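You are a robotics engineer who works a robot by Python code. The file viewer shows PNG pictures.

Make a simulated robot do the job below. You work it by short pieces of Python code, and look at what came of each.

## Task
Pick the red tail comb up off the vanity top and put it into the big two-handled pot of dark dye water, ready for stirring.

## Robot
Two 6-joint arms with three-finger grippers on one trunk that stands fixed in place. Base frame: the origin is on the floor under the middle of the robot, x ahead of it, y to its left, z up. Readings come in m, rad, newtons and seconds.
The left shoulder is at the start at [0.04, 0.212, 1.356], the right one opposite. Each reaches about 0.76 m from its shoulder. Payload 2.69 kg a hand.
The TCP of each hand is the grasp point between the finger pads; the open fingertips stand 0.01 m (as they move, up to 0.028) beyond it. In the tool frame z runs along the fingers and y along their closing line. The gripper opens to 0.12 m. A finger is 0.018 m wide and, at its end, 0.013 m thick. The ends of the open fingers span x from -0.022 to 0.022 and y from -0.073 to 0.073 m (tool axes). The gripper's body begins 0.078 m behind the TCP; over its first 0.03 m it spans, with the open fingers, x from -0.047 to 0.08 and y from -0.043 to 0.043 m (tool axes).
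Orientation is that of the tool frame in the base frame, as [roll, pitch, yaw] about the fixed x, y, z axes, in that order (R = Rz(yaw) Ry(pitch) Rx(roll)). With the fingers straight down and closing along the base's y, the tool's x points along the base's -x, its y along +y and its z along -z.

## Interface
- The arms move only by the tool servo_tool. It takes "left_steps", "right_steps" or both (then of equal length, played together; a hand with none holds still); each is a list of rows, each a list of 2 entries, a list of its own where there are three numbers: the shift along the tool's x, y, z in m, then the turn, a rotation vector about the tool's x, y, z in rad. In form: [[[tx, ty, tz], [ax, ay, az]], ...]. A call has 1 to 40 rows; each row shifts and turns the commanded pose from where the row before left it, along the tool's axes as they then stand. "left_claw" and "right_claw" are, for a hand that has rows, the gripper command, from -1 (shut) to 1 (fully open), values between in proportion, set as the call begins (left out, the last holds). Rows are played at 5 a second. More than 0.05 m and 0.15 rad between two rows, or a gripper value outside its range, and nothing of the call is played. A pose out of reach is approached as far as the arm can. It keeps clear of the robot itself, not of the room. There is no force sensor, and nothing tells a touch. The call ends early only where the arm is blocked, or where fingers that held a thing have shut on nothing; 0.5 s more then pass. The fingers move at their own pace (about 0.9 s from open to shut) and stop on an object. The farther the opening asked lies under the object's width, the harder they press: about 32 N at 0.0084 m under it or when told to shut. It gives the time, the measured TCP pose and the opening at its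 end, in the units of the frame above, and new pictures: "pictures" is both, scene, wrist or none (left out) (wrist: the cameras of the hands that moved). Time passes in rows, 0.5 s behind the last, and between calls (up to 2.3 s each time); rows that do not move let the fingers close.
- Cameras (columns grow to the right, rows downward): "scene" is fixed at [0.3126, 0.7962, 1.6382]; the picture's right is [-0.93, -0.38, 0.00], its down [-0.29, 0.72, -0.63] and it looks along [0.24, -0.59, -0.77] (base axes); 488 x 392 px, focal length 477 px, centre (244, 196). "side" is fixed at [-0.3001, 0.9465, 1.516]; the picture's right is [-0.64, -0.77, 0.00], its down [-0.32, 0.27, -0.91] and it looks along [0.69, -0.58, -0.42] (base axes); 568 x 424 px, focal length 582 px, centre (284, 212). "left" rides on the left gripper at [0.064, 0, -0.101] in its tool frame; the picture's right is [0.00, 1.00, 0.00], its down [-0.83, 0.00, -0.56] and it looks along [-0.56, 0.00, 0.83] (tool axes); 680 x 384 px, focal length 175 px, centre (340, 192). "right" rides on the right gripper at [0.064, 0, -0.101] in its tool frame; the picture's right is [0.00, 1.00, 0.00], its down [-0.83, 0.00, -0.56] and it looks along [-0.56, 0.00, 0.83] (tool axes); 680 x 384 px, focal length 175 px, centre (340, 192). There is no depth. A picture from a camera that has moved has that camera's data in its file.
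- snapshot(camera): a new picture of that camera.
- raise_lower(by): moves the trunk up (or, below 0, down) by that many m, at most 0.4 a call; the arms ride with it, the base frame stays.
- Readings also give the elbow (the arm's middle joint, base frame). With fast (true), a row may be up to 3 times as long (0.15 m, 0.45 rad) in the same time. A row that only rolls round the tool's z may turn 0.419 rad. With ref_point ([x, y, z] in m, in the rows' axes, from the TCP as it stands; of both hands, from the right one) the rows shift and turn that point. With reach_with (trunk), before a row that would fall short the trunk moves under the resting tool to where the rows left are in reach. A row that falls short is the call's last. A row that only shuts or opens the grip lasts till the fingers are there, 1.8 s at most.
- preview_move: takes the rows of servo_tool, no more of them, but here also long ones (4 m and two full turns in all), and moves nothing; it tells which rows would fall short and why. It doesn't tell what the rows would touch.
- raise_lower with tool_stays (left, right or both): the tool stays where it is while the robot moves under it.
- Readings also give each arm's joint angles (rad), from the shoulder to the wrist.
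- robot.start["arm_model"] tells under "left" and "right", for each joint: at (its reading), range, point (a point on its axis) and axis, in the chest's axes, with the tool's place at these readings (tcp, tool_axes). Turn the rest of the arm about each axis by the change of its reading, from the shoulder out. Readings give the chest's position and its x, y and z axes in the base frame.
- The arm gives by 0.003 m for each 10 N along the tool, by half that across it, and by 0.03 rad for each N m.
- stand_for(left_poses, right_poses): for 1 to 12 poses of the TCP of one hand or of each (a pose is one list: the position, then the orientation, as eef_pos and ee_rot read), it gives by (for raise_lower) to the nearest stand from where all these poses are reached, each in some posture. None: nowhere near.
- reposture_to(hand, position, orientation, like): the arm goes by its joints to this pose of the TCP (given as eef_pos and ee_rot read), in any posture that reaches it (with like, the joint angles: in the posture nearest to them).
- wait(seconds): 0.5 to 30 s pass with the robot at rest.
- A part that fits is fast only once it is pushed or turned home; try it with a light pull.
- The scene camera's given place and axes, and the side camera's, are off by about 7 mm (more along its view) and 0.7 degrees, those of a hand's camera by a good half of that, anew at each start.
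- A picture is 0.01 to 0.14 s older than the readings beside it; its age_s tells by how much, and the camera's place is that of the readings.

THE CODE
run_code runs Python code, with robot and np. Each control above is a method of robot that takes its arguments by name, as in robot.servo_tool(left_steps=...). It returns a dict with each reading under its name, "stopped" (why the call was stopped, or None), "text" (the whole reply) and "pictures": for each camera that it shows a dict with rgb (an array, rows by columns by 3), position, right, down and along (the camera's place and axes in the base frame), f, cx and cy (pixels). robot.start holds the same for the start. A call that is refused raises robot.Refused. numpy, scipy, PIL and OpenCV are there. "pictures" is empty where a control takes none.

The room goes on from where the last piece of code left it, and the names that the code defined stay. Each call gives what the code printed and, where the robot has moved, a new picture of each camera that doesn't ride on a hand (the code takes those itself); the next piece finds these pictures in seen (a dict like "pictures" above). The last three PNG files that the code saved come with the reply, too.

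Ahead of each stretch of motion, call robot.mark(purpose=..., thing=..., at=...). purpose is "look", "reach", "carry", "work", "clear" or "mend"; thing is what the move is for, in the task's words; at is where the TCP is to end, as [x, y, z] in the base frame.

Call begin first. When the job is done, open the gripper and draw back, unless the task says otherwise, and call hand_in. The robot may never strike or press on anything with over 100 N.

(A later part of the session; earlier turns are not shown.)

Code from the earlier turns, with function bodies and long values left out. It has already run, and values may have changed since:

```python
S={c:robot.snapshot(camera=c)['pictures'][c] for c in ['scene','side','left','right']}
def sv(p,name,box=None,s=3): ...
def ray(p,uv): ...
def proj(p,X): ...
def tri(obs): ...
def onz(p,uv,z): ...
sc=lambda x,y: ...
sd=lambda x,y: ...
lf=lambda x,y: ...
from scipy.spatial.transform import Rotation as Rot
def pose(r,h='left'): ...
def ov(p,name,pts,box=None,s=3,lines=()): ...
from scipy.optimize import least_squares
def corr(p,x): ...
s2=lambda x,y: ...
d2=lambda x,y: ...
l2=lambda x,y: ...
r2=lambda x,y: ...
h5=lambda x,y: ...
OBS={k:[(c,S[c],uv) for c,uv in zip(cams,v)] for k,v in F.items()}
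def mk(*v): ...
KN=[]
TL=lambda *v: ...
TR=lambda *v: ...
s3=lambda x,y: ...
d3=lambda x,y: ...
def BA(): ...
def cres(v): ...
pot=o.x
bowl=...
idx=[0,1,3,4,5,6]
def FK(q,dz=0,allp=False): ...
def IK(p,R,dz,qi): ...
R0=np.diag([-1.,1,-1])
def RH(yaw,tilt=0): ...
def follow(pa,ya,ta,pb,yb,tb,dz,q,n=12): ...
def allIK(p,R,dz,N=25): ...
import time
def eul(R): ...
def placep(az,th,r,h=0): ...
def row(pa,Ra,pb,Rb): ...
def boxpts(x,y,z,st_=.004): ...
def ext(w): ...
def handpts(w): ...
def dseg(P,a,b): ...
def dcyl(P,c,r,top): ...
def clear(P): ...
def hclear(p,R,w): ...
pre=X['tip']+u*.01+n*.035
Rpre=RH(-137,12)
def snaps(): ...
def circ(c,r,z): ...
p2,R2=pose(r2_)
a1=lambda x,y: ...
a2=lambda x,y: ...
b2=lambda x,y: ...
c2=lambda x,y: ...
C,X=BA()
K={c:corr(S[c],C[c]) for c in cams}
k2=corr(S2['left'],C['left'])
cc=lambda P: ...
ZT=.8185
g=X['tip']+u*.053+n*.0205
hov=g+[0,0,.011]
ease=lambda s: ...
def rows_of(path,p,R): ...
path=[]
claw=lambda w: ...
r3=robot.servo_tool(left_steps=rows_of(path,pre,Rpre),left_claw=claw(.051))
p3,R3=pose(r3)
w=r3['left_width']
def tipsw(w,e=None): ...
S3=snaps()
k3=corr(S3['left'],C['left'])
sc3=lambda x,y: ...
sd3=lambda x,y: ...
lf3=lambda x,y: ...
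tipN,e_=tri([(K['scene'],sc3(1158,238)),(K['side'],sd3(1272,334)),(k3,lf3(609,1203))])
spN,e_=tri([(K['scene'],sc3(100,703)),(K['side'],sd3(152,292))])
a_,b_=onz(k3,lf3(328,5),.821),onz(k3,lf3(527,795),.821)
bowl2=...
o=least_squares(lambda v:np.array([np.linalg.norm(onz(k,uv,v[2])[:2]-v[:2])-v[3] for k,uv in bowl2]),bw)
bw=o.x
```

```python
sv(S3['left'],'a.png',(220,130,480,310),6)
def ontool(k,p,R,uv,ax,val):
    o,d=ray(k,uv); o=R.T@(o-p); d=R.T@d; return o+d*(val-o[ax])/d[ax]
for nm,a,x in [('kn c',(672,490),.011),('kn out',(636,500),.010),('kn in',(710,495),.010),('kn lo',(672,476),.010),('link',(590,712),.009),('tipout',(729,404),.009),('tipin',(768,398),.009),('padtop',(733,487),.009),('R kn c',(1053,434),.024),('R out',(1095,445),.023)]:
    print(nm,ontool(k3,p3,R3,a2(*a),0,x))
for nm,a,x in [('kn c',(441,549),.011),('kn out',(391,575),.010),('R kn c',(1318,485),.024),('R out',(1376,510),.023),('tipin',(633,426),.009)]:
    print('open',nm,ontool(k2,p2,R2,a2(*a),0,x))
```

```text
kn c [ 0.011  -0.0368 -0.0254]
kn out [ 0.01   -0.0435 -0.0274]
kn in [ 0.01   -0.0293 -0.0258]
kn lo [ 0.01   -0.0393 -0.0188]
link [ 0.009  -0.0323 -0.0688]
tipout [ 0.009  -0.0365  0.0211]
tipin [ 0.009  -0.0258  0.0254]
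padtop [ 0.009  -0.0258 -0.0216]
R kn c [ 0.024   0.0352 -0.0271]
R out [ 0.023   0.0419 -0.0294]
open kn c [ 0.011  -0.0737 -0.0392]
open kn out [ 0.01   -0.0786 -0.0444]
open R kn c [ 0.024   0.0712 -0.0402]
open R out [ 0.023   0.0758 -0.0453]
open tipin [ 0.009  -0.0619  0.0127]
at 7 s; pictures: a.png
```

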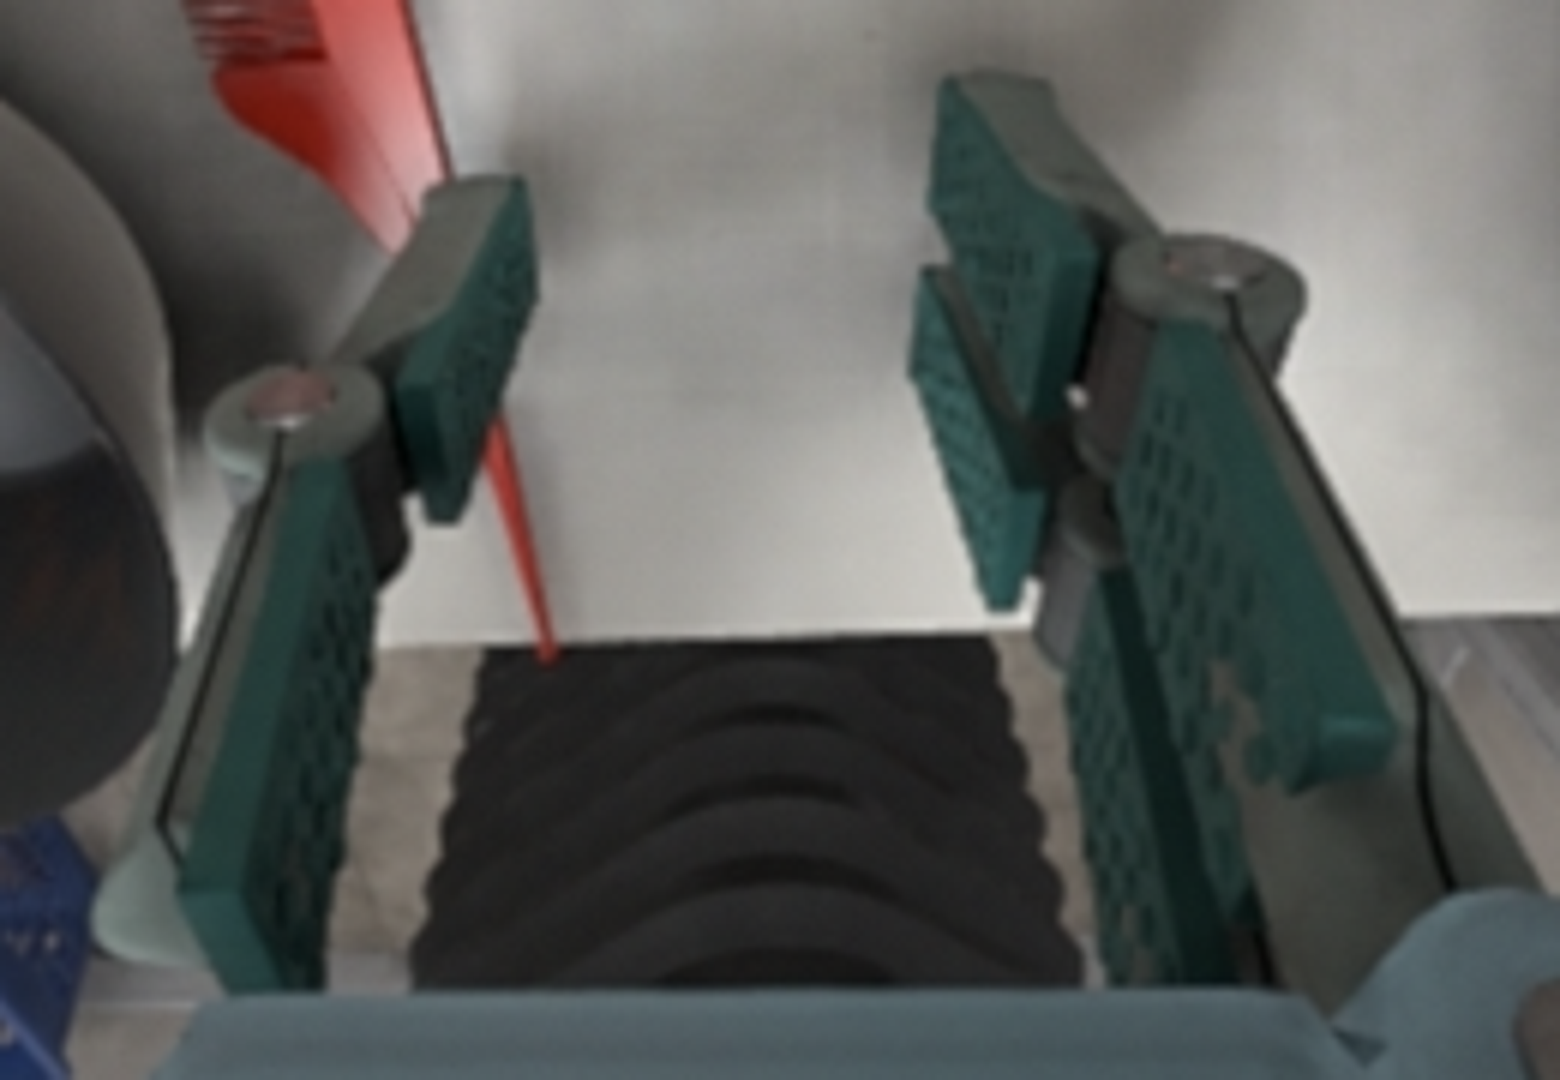

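```python
print('pivot',ontool(k3,p3,R3,a2(1242,778),0,.027))
def ext(w): return .028-.062+np.sqrt(.062**2-(w/2+.0105-.027)**2)
def handpts(w):
    e=ext(w); P={}; f=[]
    for sg,xx in((1,.022),(-1,.009)):
        f.append(boxpts((-xx,xx),(w/2,w/2+.013),(e-.047,e))*[1,sg,1])
        f.append(boxpts((-xx-.002,xx+.002),(w/2,w/2+.018),(e-.06,e-.044))*[1,sg,1])
        for t in np.linspace(0,1,8):
            y=(w/2+.0105)*(1-t)+.027*t; z=(e-.052)*(1-t)-.085*t
            f.append(boxpts((-xx,xx),(y-.010,y+.007),(z-.004,z+.004))*[1,sg,1])
    P['fing']=np.vstack(f); P['body']=boxpts((-.047,.035),(-.043,.043),(-.135,-.078)); P['cam']=boxpts((.035,.092),(-.02,.02),(-.135,-.09)); P['wrist']=boxpts((-.055,.05),(-.05,.05),(-.26,-.135),.008)
    return P
tipN=np.array([.3763,.3961,.821]); aN=np.radians(47.4); uN=np.array([np.cos(aN),np.sin(aN),0]); nN=np.array([-uN[1],uN[0],0])
cn=lambda P:np.array([(P-tipN)@uN,(P-tipN)@nN,P[2]])
for a in[(548,660),(520,555),(497,465)]: print(cn(onz(k3,(220+a[0]/6,130+a[1]/6),.821)))
for a in[(900,352),(1020,298)]: print(cn(onz(K['scene'],sc3(*a),.821)))
gN=tipN+uN*.045-nN*.002; gN[2]=ZT+.0275; yN=48.2-180
hovN=gN+[0,0,.011]
path=[]
for s in np.linspace(0,1,8)[1:]:
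    e=ease(s); d=hovN-hov; P=hov+uN*(d@uN)*e+nN*(d@nN)*e**1.5+[0,0,d[2]*e+.004*np.sin(np.pi*e)]
    path.append((P,RH(-137+(yN+137)*e))); print(cn(P),hclear(*path[-1],.051),hclear(*path[-1],.018)['bowl'])
rows=rows_of(path,hov,RH(-137)); print(robot.preview_move(left_steps=rows)['text'])
```

```text
pivot [ 0.027   0.0256 -0.0833]
[-0.0002  0.0003  0.821 ]
[0.0265 0.0004 0.821 ]
[0.0464 0.0003 0.821 ]
[ 0.0544 -0.0003  0.821 ]
[ 0.0297 -0.0004  0.821 ]
[ 0.0861 -0.0398  0.8582] {'pot': 0.047, 'handle': 0.007, 'bowl': 0.018, 'bottles': 0.08, 'water': 0.059} 0.034
[ 0.0799 -0.0369  0.8597] {'pot': 0.051, 'handle': 0.011, 'bowl': 0.016, 'bottles': 0.087, 'water': 0.063} 0.032
[ 0.0714 -0.0308  0.8611] {'pot': 0.059, 'handle': 0.018, 'bowl': 0.012, 'bottles': 0.098, 'water': 0.071} 0.027
[ 0.0621 -0.0222  0.861 ] {'pot': 0.069, 'handle': 0.027, 'bowl': 0.007, 'bottles': 0.112, 'water': 0.081} 0.019
[ 0.0536 -0.0128  0.8594] {'pot': 0.081, 'handle': 0.036, 'bowl': 0.001, 'bottles': 0.125, 'water': 0.093} 0.012
[ 0.0474 -0.0051  0.8577] {'pot': 0.09, 'handle': 0.045, 'bowl': 0.0, 'bottles': 0.135, 'water': 0.102} 0.007
[ 0.045 -0.002  0.857] {'pot': 0.094, 'handle': 0.049, 'bowl': 0.0, 'bottles': 0.139, 'water': 0.105} 0.005
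every row is in reach
at 7 s; pictures: scene, side
```

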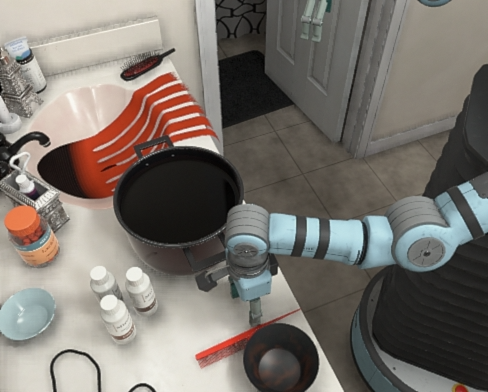

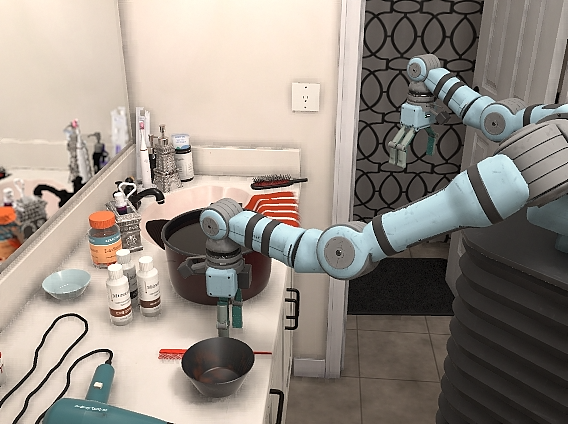

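```python
robot.mark(purpose='reach',thing='red tail comb',at=gN.tolist())
r4=robot.servo_tool(left_steps=rows,left_claw=claw(.018)); print(r4['text']); print(hovN,eul(RH(yN)))
S4=snaps(); p4,R4=pose(r4); w=r4['left_width']; k4=corr(S4['left'],C['left'])
T=p4+tipsw(w)@R4.T; Td=T.copy(); Td[:,2]=.821
ov(k4,'a.png',[X['speck'],tipN],None,2.5,[circ(bw,bw[3],bw[2])])
ov(k4,'b.png',list(T)+[tipN],(270,90,420,230),8,[Td[:4],Td[[4,6]]])
ov(corr(S4['scene'],C['scene']),'c.png',T,(185,265,335,385),8)
```

```text
t: 8.9
left_eef_pos: [0.4088, 0.4279, 0.8581]
left_ee_rot: [3.141, -0.007, 0.841]
left_width: 0.018
left_joint angles: [0.469, 0.597, 0.0, 1.306, 0.539, -1.812, -2.454]
left_elbow: [0.1747, 0.3742, 1.0434]
right_eef_pos: [0.5527, -0.2121, 1.0255]
right_ee_rot: [3.141, -0.002, 3.141]
right_width: 0.1201
right_joint angles: [1.216, 0.0, 0.0, 0.792, 0.0, -2.011, 0.0]
right_elbow: [0.3262, -0.2141, 1.1676]
left joints allow a turn about the tool's z of: [0.524, -5.411]
trunk travel left (down, up): [-0.373, 0.124]
chest position: [0.0006, -0.0004, 1.2448]
chest axes: [[1.0, 0.0, -0.0002], [0.0, 1.0, -0.0002], [0.0002, 0.0002, 1.0]]
[0.4082 0.4279 0.857 ] [3.141592653589793, 0.0, 0.8412486994612665]
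at 9 s; pictures: scene, side, a.png, b.png, c.png
```

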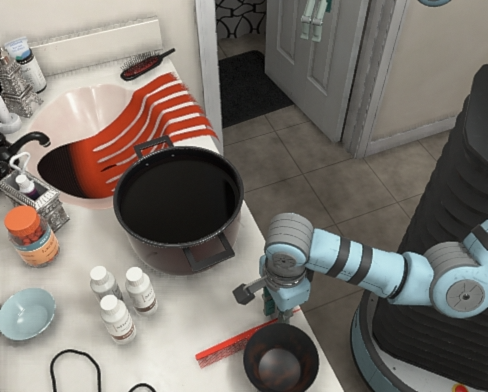

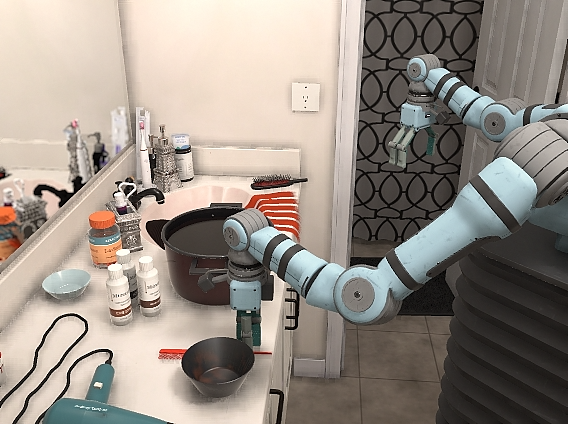

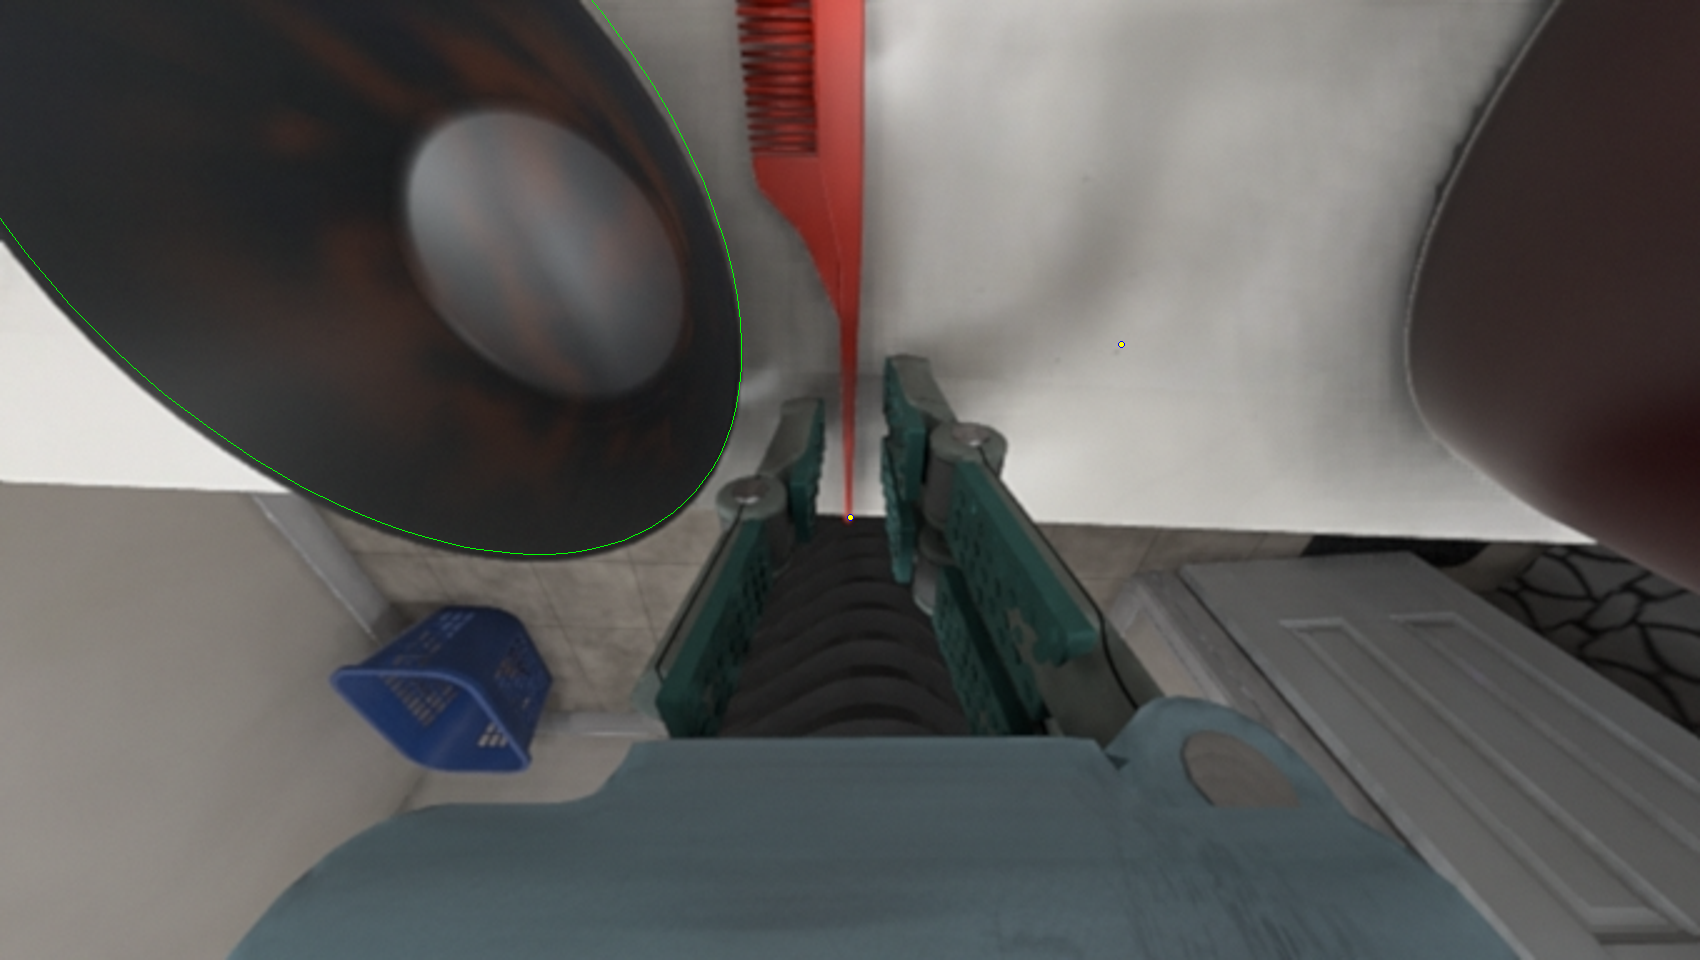

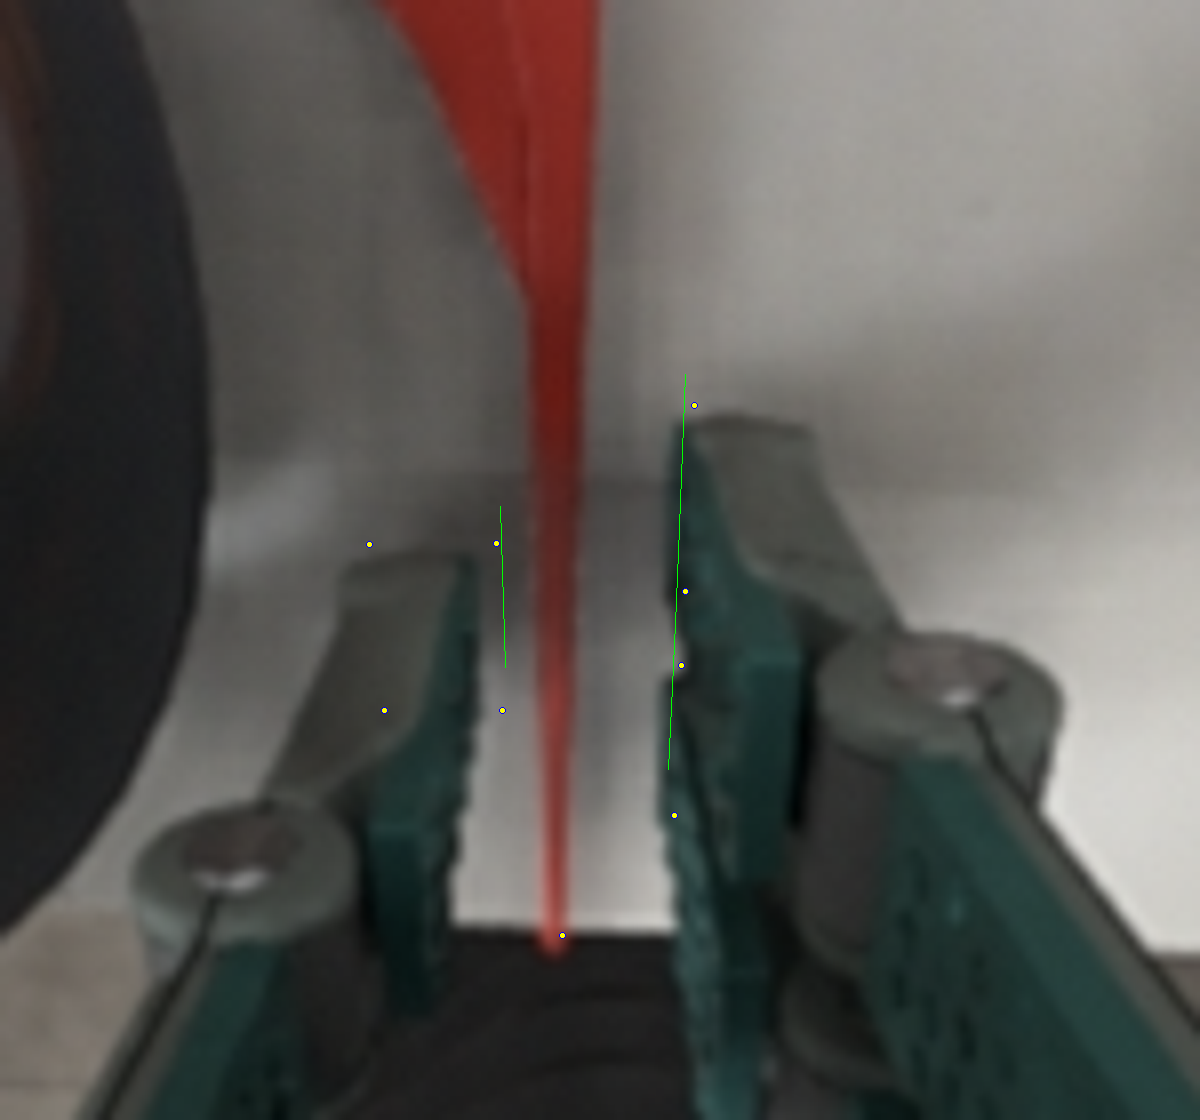

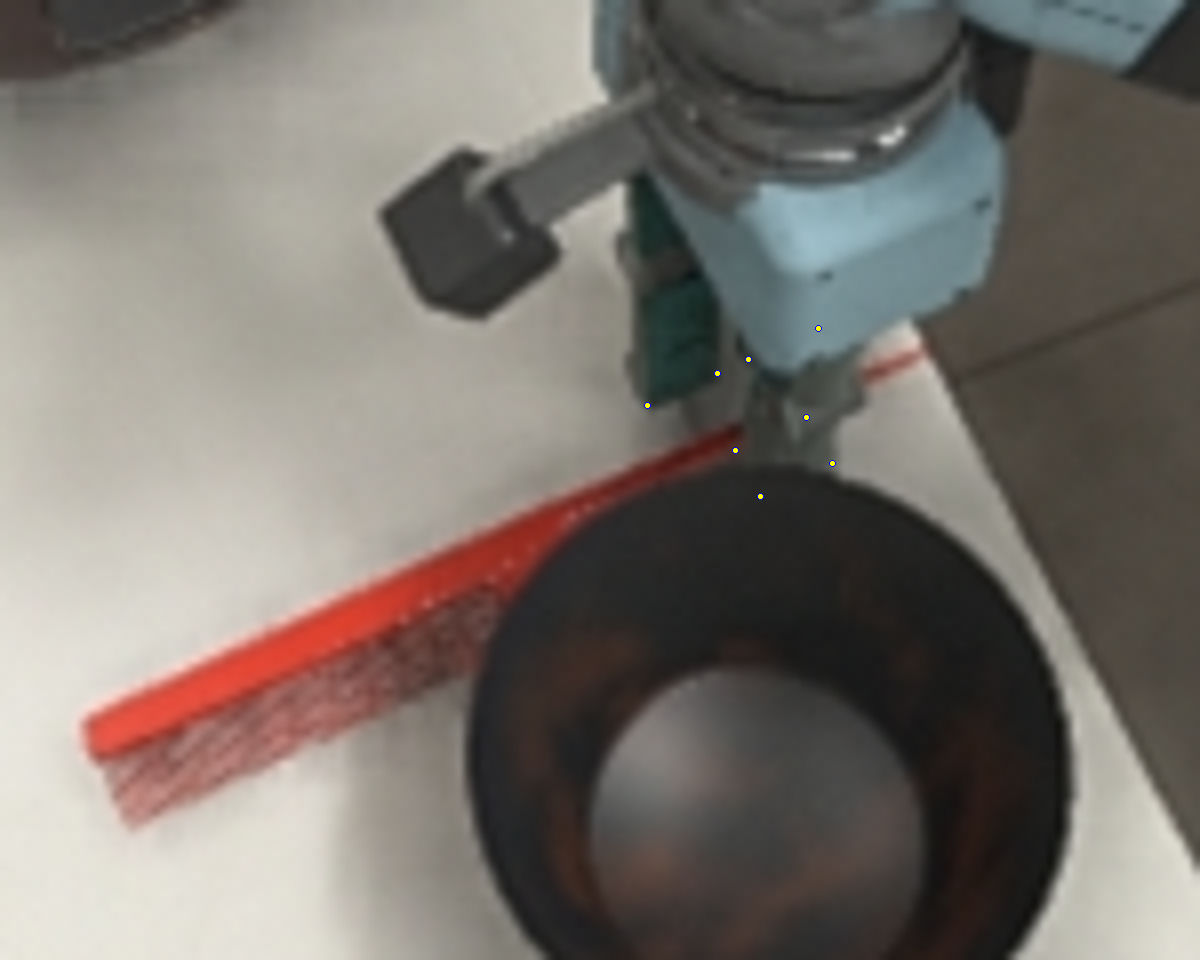

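```python
OBS['speck'].append(('left',S4['left'],a2(1116,352)))
OBS['speck2']=[('left',S4['left'],a2(1088,179)),('left',S3['left'],a2(913,339))]
OBS['tipN']=[('scene',S['scene'],sc3(1158,238)),('side',S['side'],sd3(1272,334)),('left',S3['left'],lf3(609,1201)),('left',S4['left'],(270+554/8,90+952/8))]
OBS['notchN']=[('left',S3['left'],lf3(421,692)),('left',S4['left'],a2(817,154))]
for uv,t in [((472,556),(.009,-.009)),((678,424),(.022,.009)),((661,680),(-.004,.009))]: KN.append(('left',S4['left'],(270+uv[0]/8,90+uv[1]/8),p4+R4@[*t,.0277],2.))
Cb,Xb=BA()
sv(S4['side'],'a.png',(200,270,300,380),9)
```

```text
cost 44.592494849255914 232
scene [-0.0041 -0.0014  0.0008 -0.0048 -0.0097 -0.0002]
side [-0.0017  0.0032  0.0014  0.0029  0.0071 -0.0061]
left [-0.0002 -0.0003  0.0031  0.0003 -0.0013  0.0023]
right [-0.0034  0.0017  0.0058 -0.0017 -0.0007 -0.0035]
tip [0.4492 0.3794 0.8212] [0.0005 0.0006 0.0013]
spine_end [0.5785 0.5423 0.8232] [0.0013 0.001  0.002 ]
teeth_end [0.5579 0.5567 0.8206] [0.0012 0.0009 0.0019]
shoulder [0.4983 0.4791 0.8201] [0.0006 0.0005 0.0014]
cap1 [0.6436 0.5013 0.9422] [0.0015 0.001  0.0017]
cap2 [0.6544 0.5621 0.9421] [0.0015 0.001  0.0017]
cap3 [0.7005 0.5221 0.9411] [0.0017 0.0011 0.0018]
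orange [0.897  0.4788 0.9382] [0.0016 0.0013 0.0017]
h1 [0.5056 0.3999 0.9364] [0.0006 0.0006 0.0012]
h2 [0.5568 0.4553 0.9343] [0.0012 0.0009 0.0016]
h3 [0.7502 0.1867 0.9401] [0.0025 0.0021 0.0024]
h4 [0.8017 0.2419 0.9386] [0.0026 0.002  0.0024]
riv1 [0.7203 0.225  0.9287] [0.0022 0.0019 0.0023]
riv2 [0.7555 0.2683 0.9294] [0.0023 0.0018 0.0023]
brush [ 0.9739 -0.2362  0.8265] [0.0033 0.0022 0.0029]
speck [0.4818 0.3891 0.8205] [0.0005 0.0006 0.0013]
notch [0.5139 0.474  0.8222] [0.0006 0.0005 0.0014]
hin [0.5226 0.3979 0.938 ] [0.0007 0.0006 0.0011]
speck2 [0.4956 0.4351 0.817 ] [0.0004 0.0006 0.0012]
tipN [0.3762 0.3958 0.8221] [0.0006 0.0006 0.001 ]
notchN [0.4471 0.4859 0.8188] [0.0005 0.0005 0.0013]
at 9 s; pictures: a.png
```

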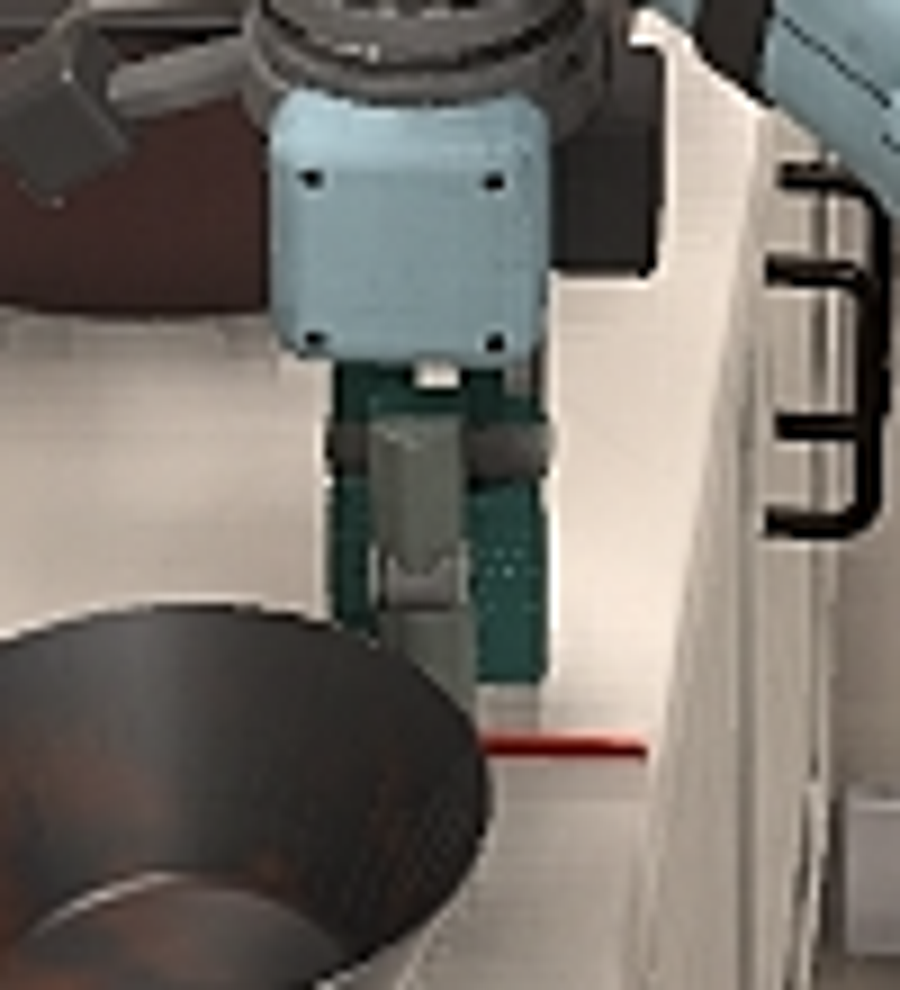

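```python
gN[2]=.8452; RN=RH(yN)
robot.mark(purpose='reach',thing='red tail comb',at=gN.tolist())
r5=robot.servo_tool(left_steps=rows_of([(hovN+(gN-hovN)*e,RN) for e in(.35,.7,.9,1)],hovN,RN)); print(r5['text'])
S5=snaps(); p5,R5=pose(r5)
sv(S5['side'],'a.png',(200,270,300,380),9); sv(S5['left'],'b.png',(270,90,420,230),8)
```

```text
t: 9.8
left_eef_pos: [0.4077, 0.4281, 0.8475]
left_ee_rot: [3.141, -0.005, 0.843]
left_width: 0.018
left_joint angles: [0.468, 0.586, 0.0, 1.274, 0.531, -1.782, -2.466]
left_elbow: [0.1764, 0.3725, 1.0403]
right_eef_pos: [0.5519, -0.2131, 1.0259]
right_ee_rot: [3.141, 0.0, 3.141]
right_width: 0.1201
right_joint angles: [1.216, 0.0, 0.0, 0.792, 0.0, -2.011, 0.0]
right_elbow: [0.3262, -0.2141, 1.1676]
left joints allow a turn about the tool's z of: [0.524, -5.411]
trunk travel left (down, up): [-0.373, 0.124]
chest position: [-0.0016, -0.0009, 1.2454]
chest axes: [[1.0, 0.0, 0.0007], [0.0, 1.0, 0.0009], [-0.0007, -0.0009, 1.0]]
at 10 s; pictures: scene, side, a.png, b.png
```

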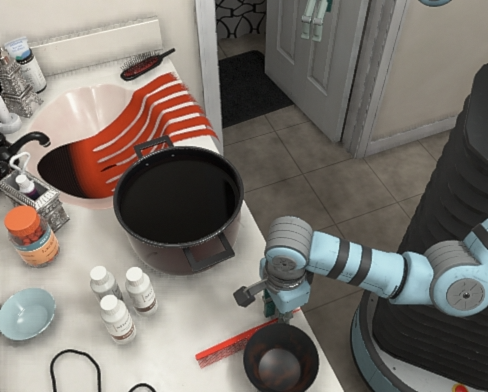

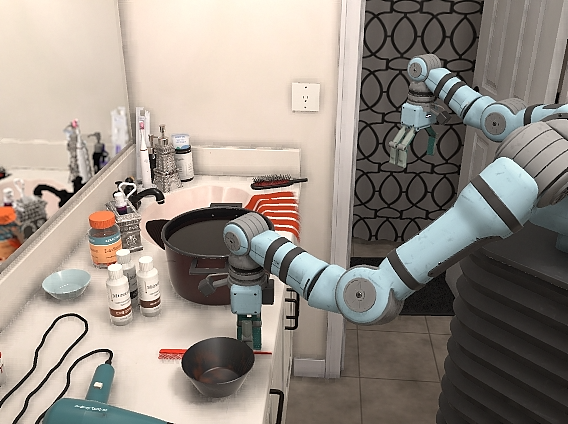

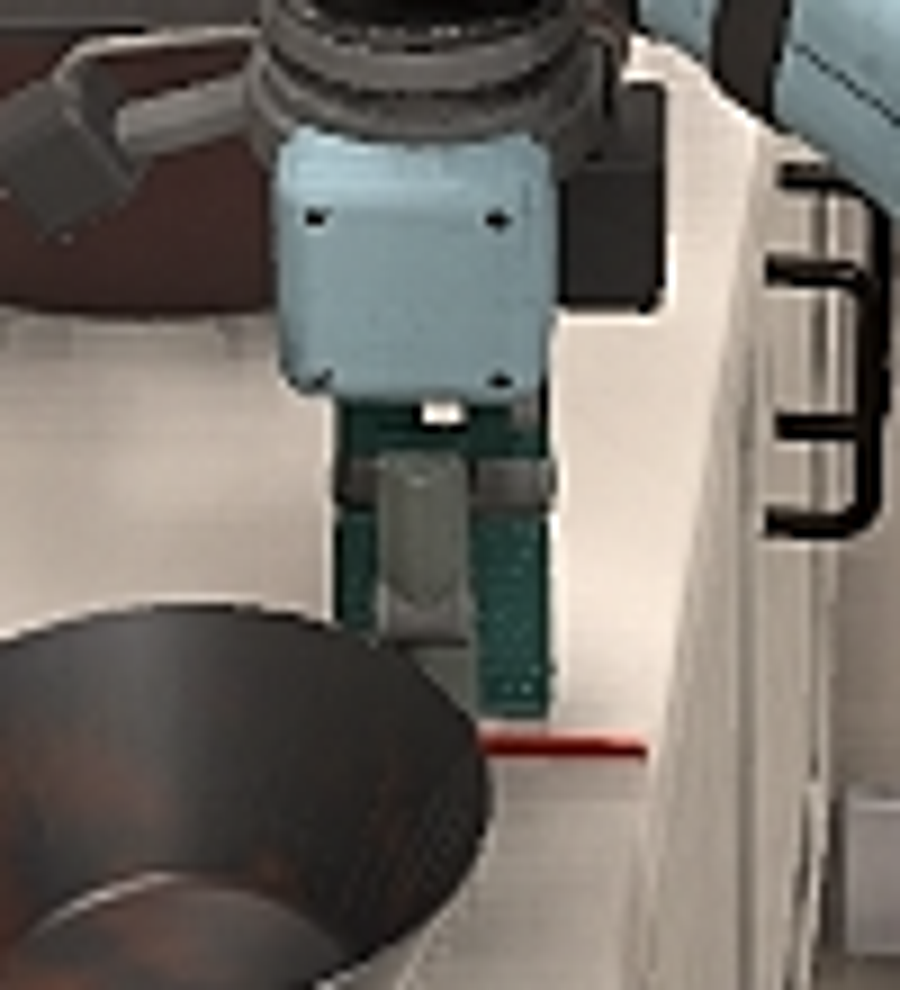

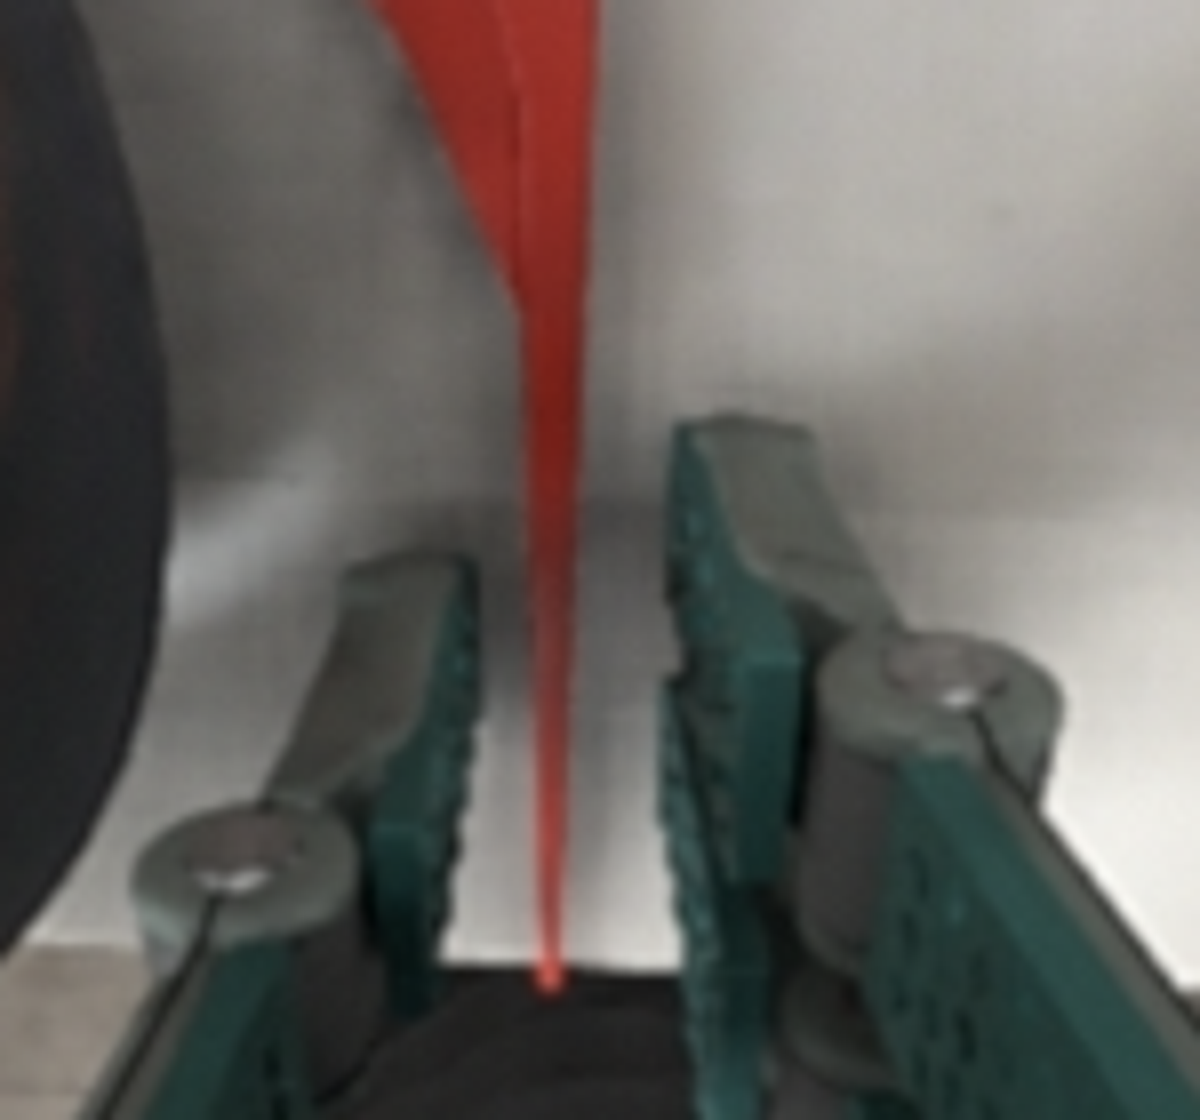

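```python
r6=robot.servo_tool(left_steps=[[[0,0,0],[0,0,0]]],left_claw=-1); print(r6['text'])
S6=snaps(); p6,R6=pose(r6)
sv(S6['side'],'a.png',(150,270,300,380),8); sv(S6['left'],'b.png',(270,0,420,230),5)
```

```text
t: 10.5
left_eef_pos: [0.4073, 0.4276, 0.8469]
left_ee_rot: [3.14, 0.0, 0.844]
left_width: 0.0067
left_joint angles: [0.473, 0.585, 0.0, 1.262, 0.527, -1.78, -2.47]
left_elbow: [0.1764, 0.374, 1.0399]
right_eef_pos: [0.5522, -0.213, 1.0258]
right_ee_rot: [3.141, 0.0, 3.141]
right_width: 0.1201
right_joint angles: [1.216, 0.0, 0.0, 0.792, 0.0, -2.011, 0.0]
right_elbow: [0.3262, -0.2141, 1.1676]
left joints allow a turn about the tool's z of: [0.524, -5.411]
trunk travel left (down, up): [-0.373, 0.124]
chest position: [-0.0013, -0.0008, 1.2453]
chest axes: [[1.0, -0.0001, 0.0004], [0.0001, 1.0, 0.0007], [-0.0004, -0.0007, 1.0]]
at 11 s; pictures: scene, side, a.png, b.png
```

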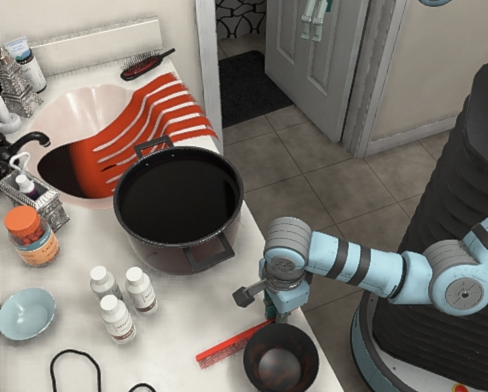

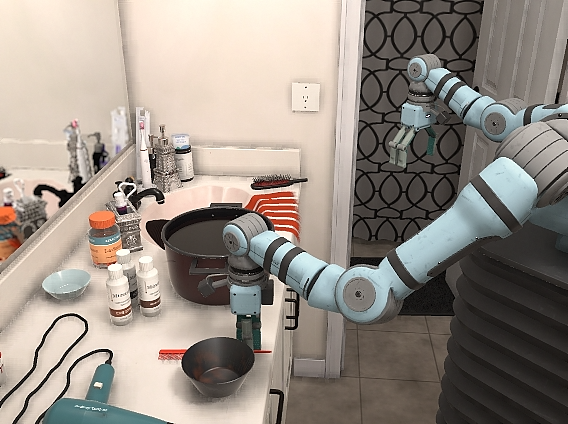

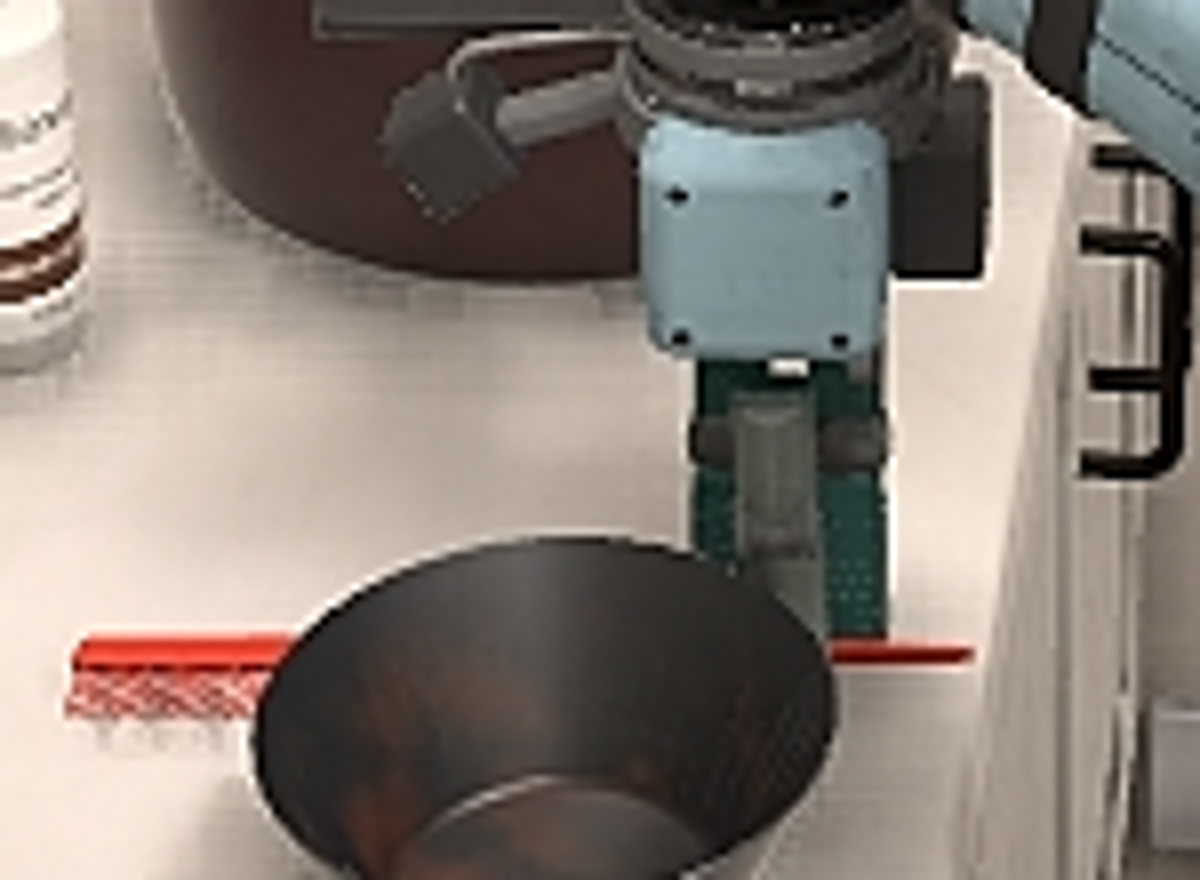

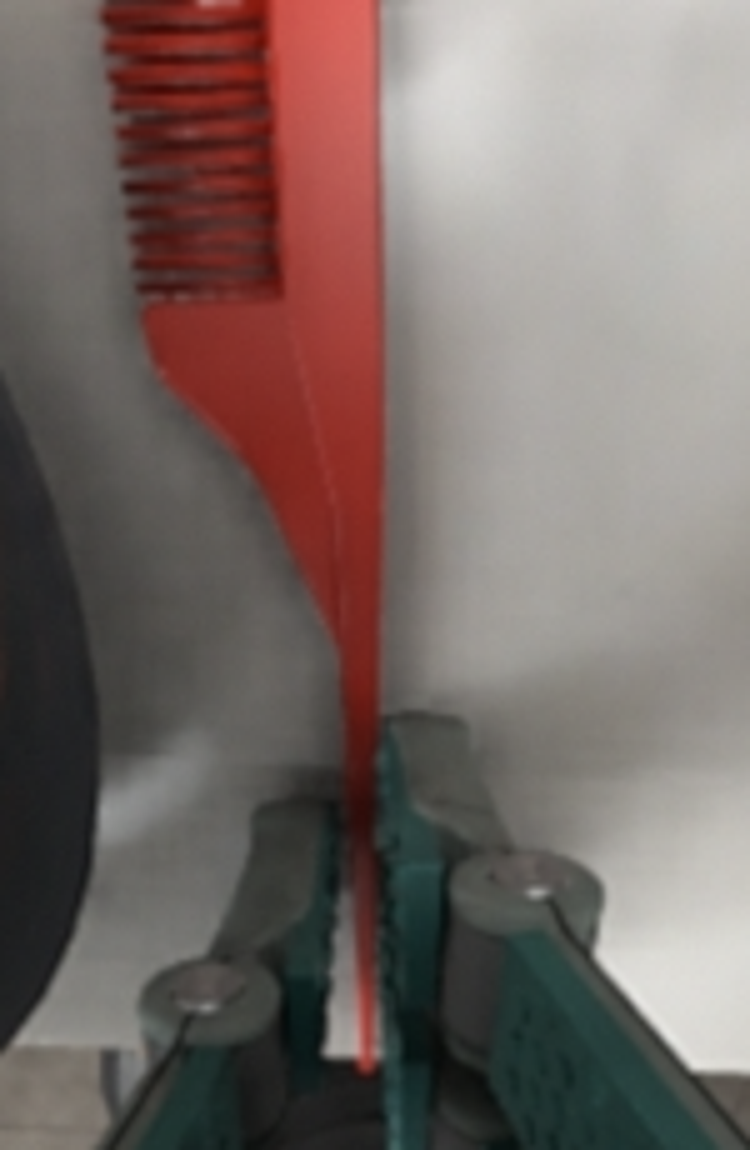

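```python
from scipy.interpolate import BSpline
ZT=.82; dz=-.1113
combP=np.vstack([boxpts((-.045,.06),(-.003,.003),(.022,.027),.006),boxpts((.06,.164),(-.027,.003),(.022,.027),.006)])
azP,thP=8,64; dP=np.array([np.cos(np.radians(azP)),np.sin(np.radians(azP)),0]); RP=RH(azP,-thP)
pP=np.r_[pot[:2],0]+dP*.11-RP[:,2]*.0245; pP[2]=.829-(combP@RP.T)[:,2].min()
DIP=.11; pA=pP+[0,0,DIP]
qs,e1=IK(gN,RN,dz,np.array(r6['left_joint angles'])); qe,e2=IK(pA,RP,dz,np.array([1.1,.2,0,.7,0,-.8,0.])); print(qs,qe,e1,e2,pP,hclear(pP,RP,.007))
HP=np.vstack(list(handpts(.007).values())); HPs=HP[::12]; ALL=np.vstack([HPs,combP])
nc=8; kn=np.r_[[0]*3,np.linspace(0,1,nc-2),[1]*3]; ts=np.linspace(0,1,36)
def Q(v,t=ts):
    c=np.zeros((nc,7)); c[0]=qs; c[-1]=qe; c[1:-1,idx]=v.reshape(-1,6); return BSpline(kn,c,3)(t)
def res(v):
    q=Q(v); PR=[FK(a,dz) for a in q]; r=[]
    Fp=np.array([p+R@[0,0,.0245] for p,R in PR]); Hp=np.array([p+R@[.163,0,.0245] for p,R in PR])
    r+=[np.diff(q,axis=0).ravel()*.3,np.diff(q,2,axis=0).ravel()*3,np.diff(Fp,axis=0).ravel()*2,np.diff(Hp,axis=0).ravel()*1,np.diff(Fp,2,axis=0).ravel()*10]
    r.append(np.maximum(-1.93-q[:,5],0)*10); r.append(np.maximum(.62-q[:,3],0)*3)
    for (p,R),f in zip(PR,Fp):
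        P=p+ALL@R.T; c=clear(P); h=f[2]-Fp[0,2]
        r.append(np.array([max(.03-c['pot'],0),max(.028-c['handle'],0),max(min(.003+.5*h,.022)-c['bowl'],0),max(.03-c['bottles'],0),max(.02-c['water'],0),max(.8175+min(.6*max(h,0),.03)-P[:,2].min(),0),max(min(1.2*np.linalg.norm((f-Fp[0])[:2]),.04)-h,0)])*30)
    return np.concatenate(r)
def Rk(az,th,ro): return Rot.from_euler('ZYZ',[az,-th,ro],degrees=True).as_matrix()@R0
keys=[((.425,.416,.85),30,1,-161.8),((.465,.43,.94),30,14,-155),((.54,.43,1.02),25,16,-115),((.62,.39,1.055),17,25,-55),((.69,.345,1.09),11,40,-15),((.75,.338,1.11),8,57,0)]
q=qs; v0=[]
for f,*a in keys:
    R=Rk(*a); q,e=IK(np.array(f)-R[:,2]*.0245,R,dz,q); v0.append(q[idx])
t0=time.time(); o=least_squares(res,np.ravel(v0),max_nfev=25); print(time.time()-t0,o.cost); vopt=o.x
for q in Q(vopt)[::2]:
    p,R=FK(q,dz); print(q[idx].round(2),(p+R@[0,0,.0245]).round(3),(p+R@[.163,0,.0245]).round(3),np.round(list(clear(p+np.vstack([HP,combP])@R.T).values()),3))
```

```text
[ 0.4711  0.5833  0.      1.261   0.5256 -1.7779 -2.4727] [ 1.1372  0.1969  0.      0.7305  0.1041 -0.7573 -0.0187] 3.388585349369807e-10 7.259702641719715e-13 [0.7416 0.3351 0.9882] {'pot': 0.012, 'handle': 0.057, 'bowl': 0.229, 'bottles': 0.125, 'water': 0.029}
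9.052648782730103 0.04180723207096774
[ 0.47  0.58  1.26  0.53 -1.78 -2.47] [0.408 0.428 0.821] [0.517 0.549 0.821] [0.089 0.049 0.    0.111 0.104]
[ 0.54  0.58  1.28  0.54 -1.82 -2.41] [0.431 0.422 0.852] [0.534 0.549 0.855] [0.077 0.039 0.018 0.095 0.096]
[ 0.61  0.59  1.29  0.55 -1.87 -2.33] [0.448 0.422 0.883] [0.54  0.556 0.887] [0.079 0.042 0.031 0.09  0.096]
[ 0.68  0.6   1.29  0.56 -1.91 -2.23] [0.461 0.424 0.912] [0.54  0.567 0.917] [0.079 0.036 0.052 0.09  0.089]
[ 0.74  0.61  1.29  0.56 -1.93 -2.12] [0.475 0.425 0.938] [0.537 0.576 0.943] [0.065 0.021 0.076 0.093 0.078]
[ 0.81  0.6   1.27  0.55 -1.93 -2.  ] [0.493 0.423 0.962] [0.536 0.581 0.965] [0.047 0.027 0.099 0.098 0.073]
[ 0.87  0.58  1.25  0.53 -1.91 -1.87] [0.513 0.419 0.983] [0.535 0.581 0.982] [0.042 0.044 0.121 0.101 0.076]
[ 0.93  0.55  1.22  0.51 -1.88 -1.73] [0.536 0.413 1.002] [0.535 0.576 0.995] [0.051 0.06  0.138 0.099 0.087]
[ 0.98  0.52  1.19  0.49 -1.83 -1.58] [0.56  0.406 1.021] [0.537 0.566 1.004] [0.064 0.072 0.147 0.099 0.099]
[ 1.03  0.49  1.15  0.46 -1.76 -1.43] [0.585 0.397 1.038] [0.54  0.551 1.009] [0.075 0.078 0.151 0.098 0.11 ]
[ 1.07  0.45  1.11  0.42 -1.69 -1.27] [0.61  0.388 1.054] [0.547 0.532 1.01 ] [0.075 0.079 0.155 0.096 0.11 ]
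[ 1.11  0.41  1.06  0.38 -1.6  -1.11] [0.636 0.38  1.068] [0.556 0.509 1.009] [0.072 0.072 0.163 0.09  0.107]
[ 1.14  0.37  1.02  0.34 -1.5  -0.95] [0.66  0.372 1.081] [0.569 0.484 1.005] [0.059 0.058 0.175 0.08  0.094]
[ 1.16  0.34  0.97  0.3  -1.39 -0.79] [0.684 0.365 1.09 ] [0.585 0.456 0.998] [0.037 0.051 0.193 0.072 0.072]
[ 1.17  0.3   0.92  0.26 -1.27 -0.62] [0.705 0.358 1.096] [0.605 0.427 0.987] [0.03  0.046 0.216 0.073 0.06 ]
[ 1.17  0.27  0.87  0.21 -1.13 -0.45] [0.725 0.352 1.096] [0.628 0.398 0.974] [0.038 0.056 0.239 0.085 0.049]
[ 1.16  0.24  0.81  0.17 -0.99 -0.28] [0.742 0.347 1.094] [0.653 0.37  0.96 ] [0.063 0.079 0.265 0.109 0.037]
[ 1.14  0.21  0.76  0.13 -0.83 -0.1 ] [0.757 0.341 1.09 ] [0.679 0.342 0.946] [0.069 0.114 0.295 0.139 0.027]
at 11 s; pictures: none, as the robot has not moved
```

```python
def trap(N,a):
    v=np.minimum(1,np.minimum((np.arange(N)+.7)/a,(N-np.arange(N)-.3)/a)); return np.cumsum(v)/v.sum()
tS=.115
pathA=[FK(q,dz) for q in Q(vopt,tS*trap(5,2))]; pathB=[FK(q,dz) for q in Q(vopt,np.minimum(1,tS+(1-tS)*trap(23,3)))]
rowsA=rows_of(pathA,gN,RN); rowsB=rows_of(pathB,*pathA[-1])
print(max(np.linalg.norm(r[1]) for r in rowsB),max(np.linalg.norm(r[0]) for r in rowsB))
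pv=robot.preview_move(left_steps=rowsA+rowsB)['text']; print(pv)
if 'every row' in pv:
    robot.mark(purpose='carry',thing='red tail comb',at=pP.tolist())
    r7=robot.servo_tool(left_steps=rowsA); print(r7['text'],pathA[-1][0])
    S7=snaps(); p7,R7=pose(r7)
    outl=np.array([[-.045,0,.0245],[.163,.003,.0245],[.163,-.025,.0245],[.063,-.024,.0245]])
    ov(corr(S7['side'],C['side']),'a.png',p7+outl@R7.T,(130,250,300,380),7); sv(S7['left'],'b.png',(270,0,420,230),5); ov(corr(S7['scene'],C['scene']),'c.png',p7+outl@R7.T,(160,250,320,385),7)
```

```text
0.13569346951170536 0.02268134661319281
every row is in reach
t: 11.9
left_eef_pos: [0.4467, 0.4231, 0.9072]
left_ee_rot: [3.06, -0.031, 0.967]
left_width: 0.0067
left_joint angles: [0.607, 0.595, 0.0, 1.297, 0.553, -1.864, -2.328]
left_elbow: [0.2026, 0.3772, 1.0628]
right_eef_pos: [0.5531, -0.2126, 1.0256]
right_ee_rot: [3.141, -0.002, 3.141]
right_width: 0.1201
right_joint angles: [1.216, 0.0, 0.0, 0.792, 0.0, -2.011, 0.0]
right_elbow: [0.3262, -0.2141, 1.1676]
left joints allow a turn about the tool's z of: [0.524, -5.236]
trunk travel left (down, up): [-0.373, 0.124]
chest position: [0.0003, 0.0, 1.2458]
chest axes: [[1.0, 0.0, -0.0002], [0.0, 1.0, -0.0001], [0.0002, 0.0001, 1.0]] [0.4458 0.4225 0.9078]
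at 12 s; pictures: scene, side, a.png, b.png, c.png
```

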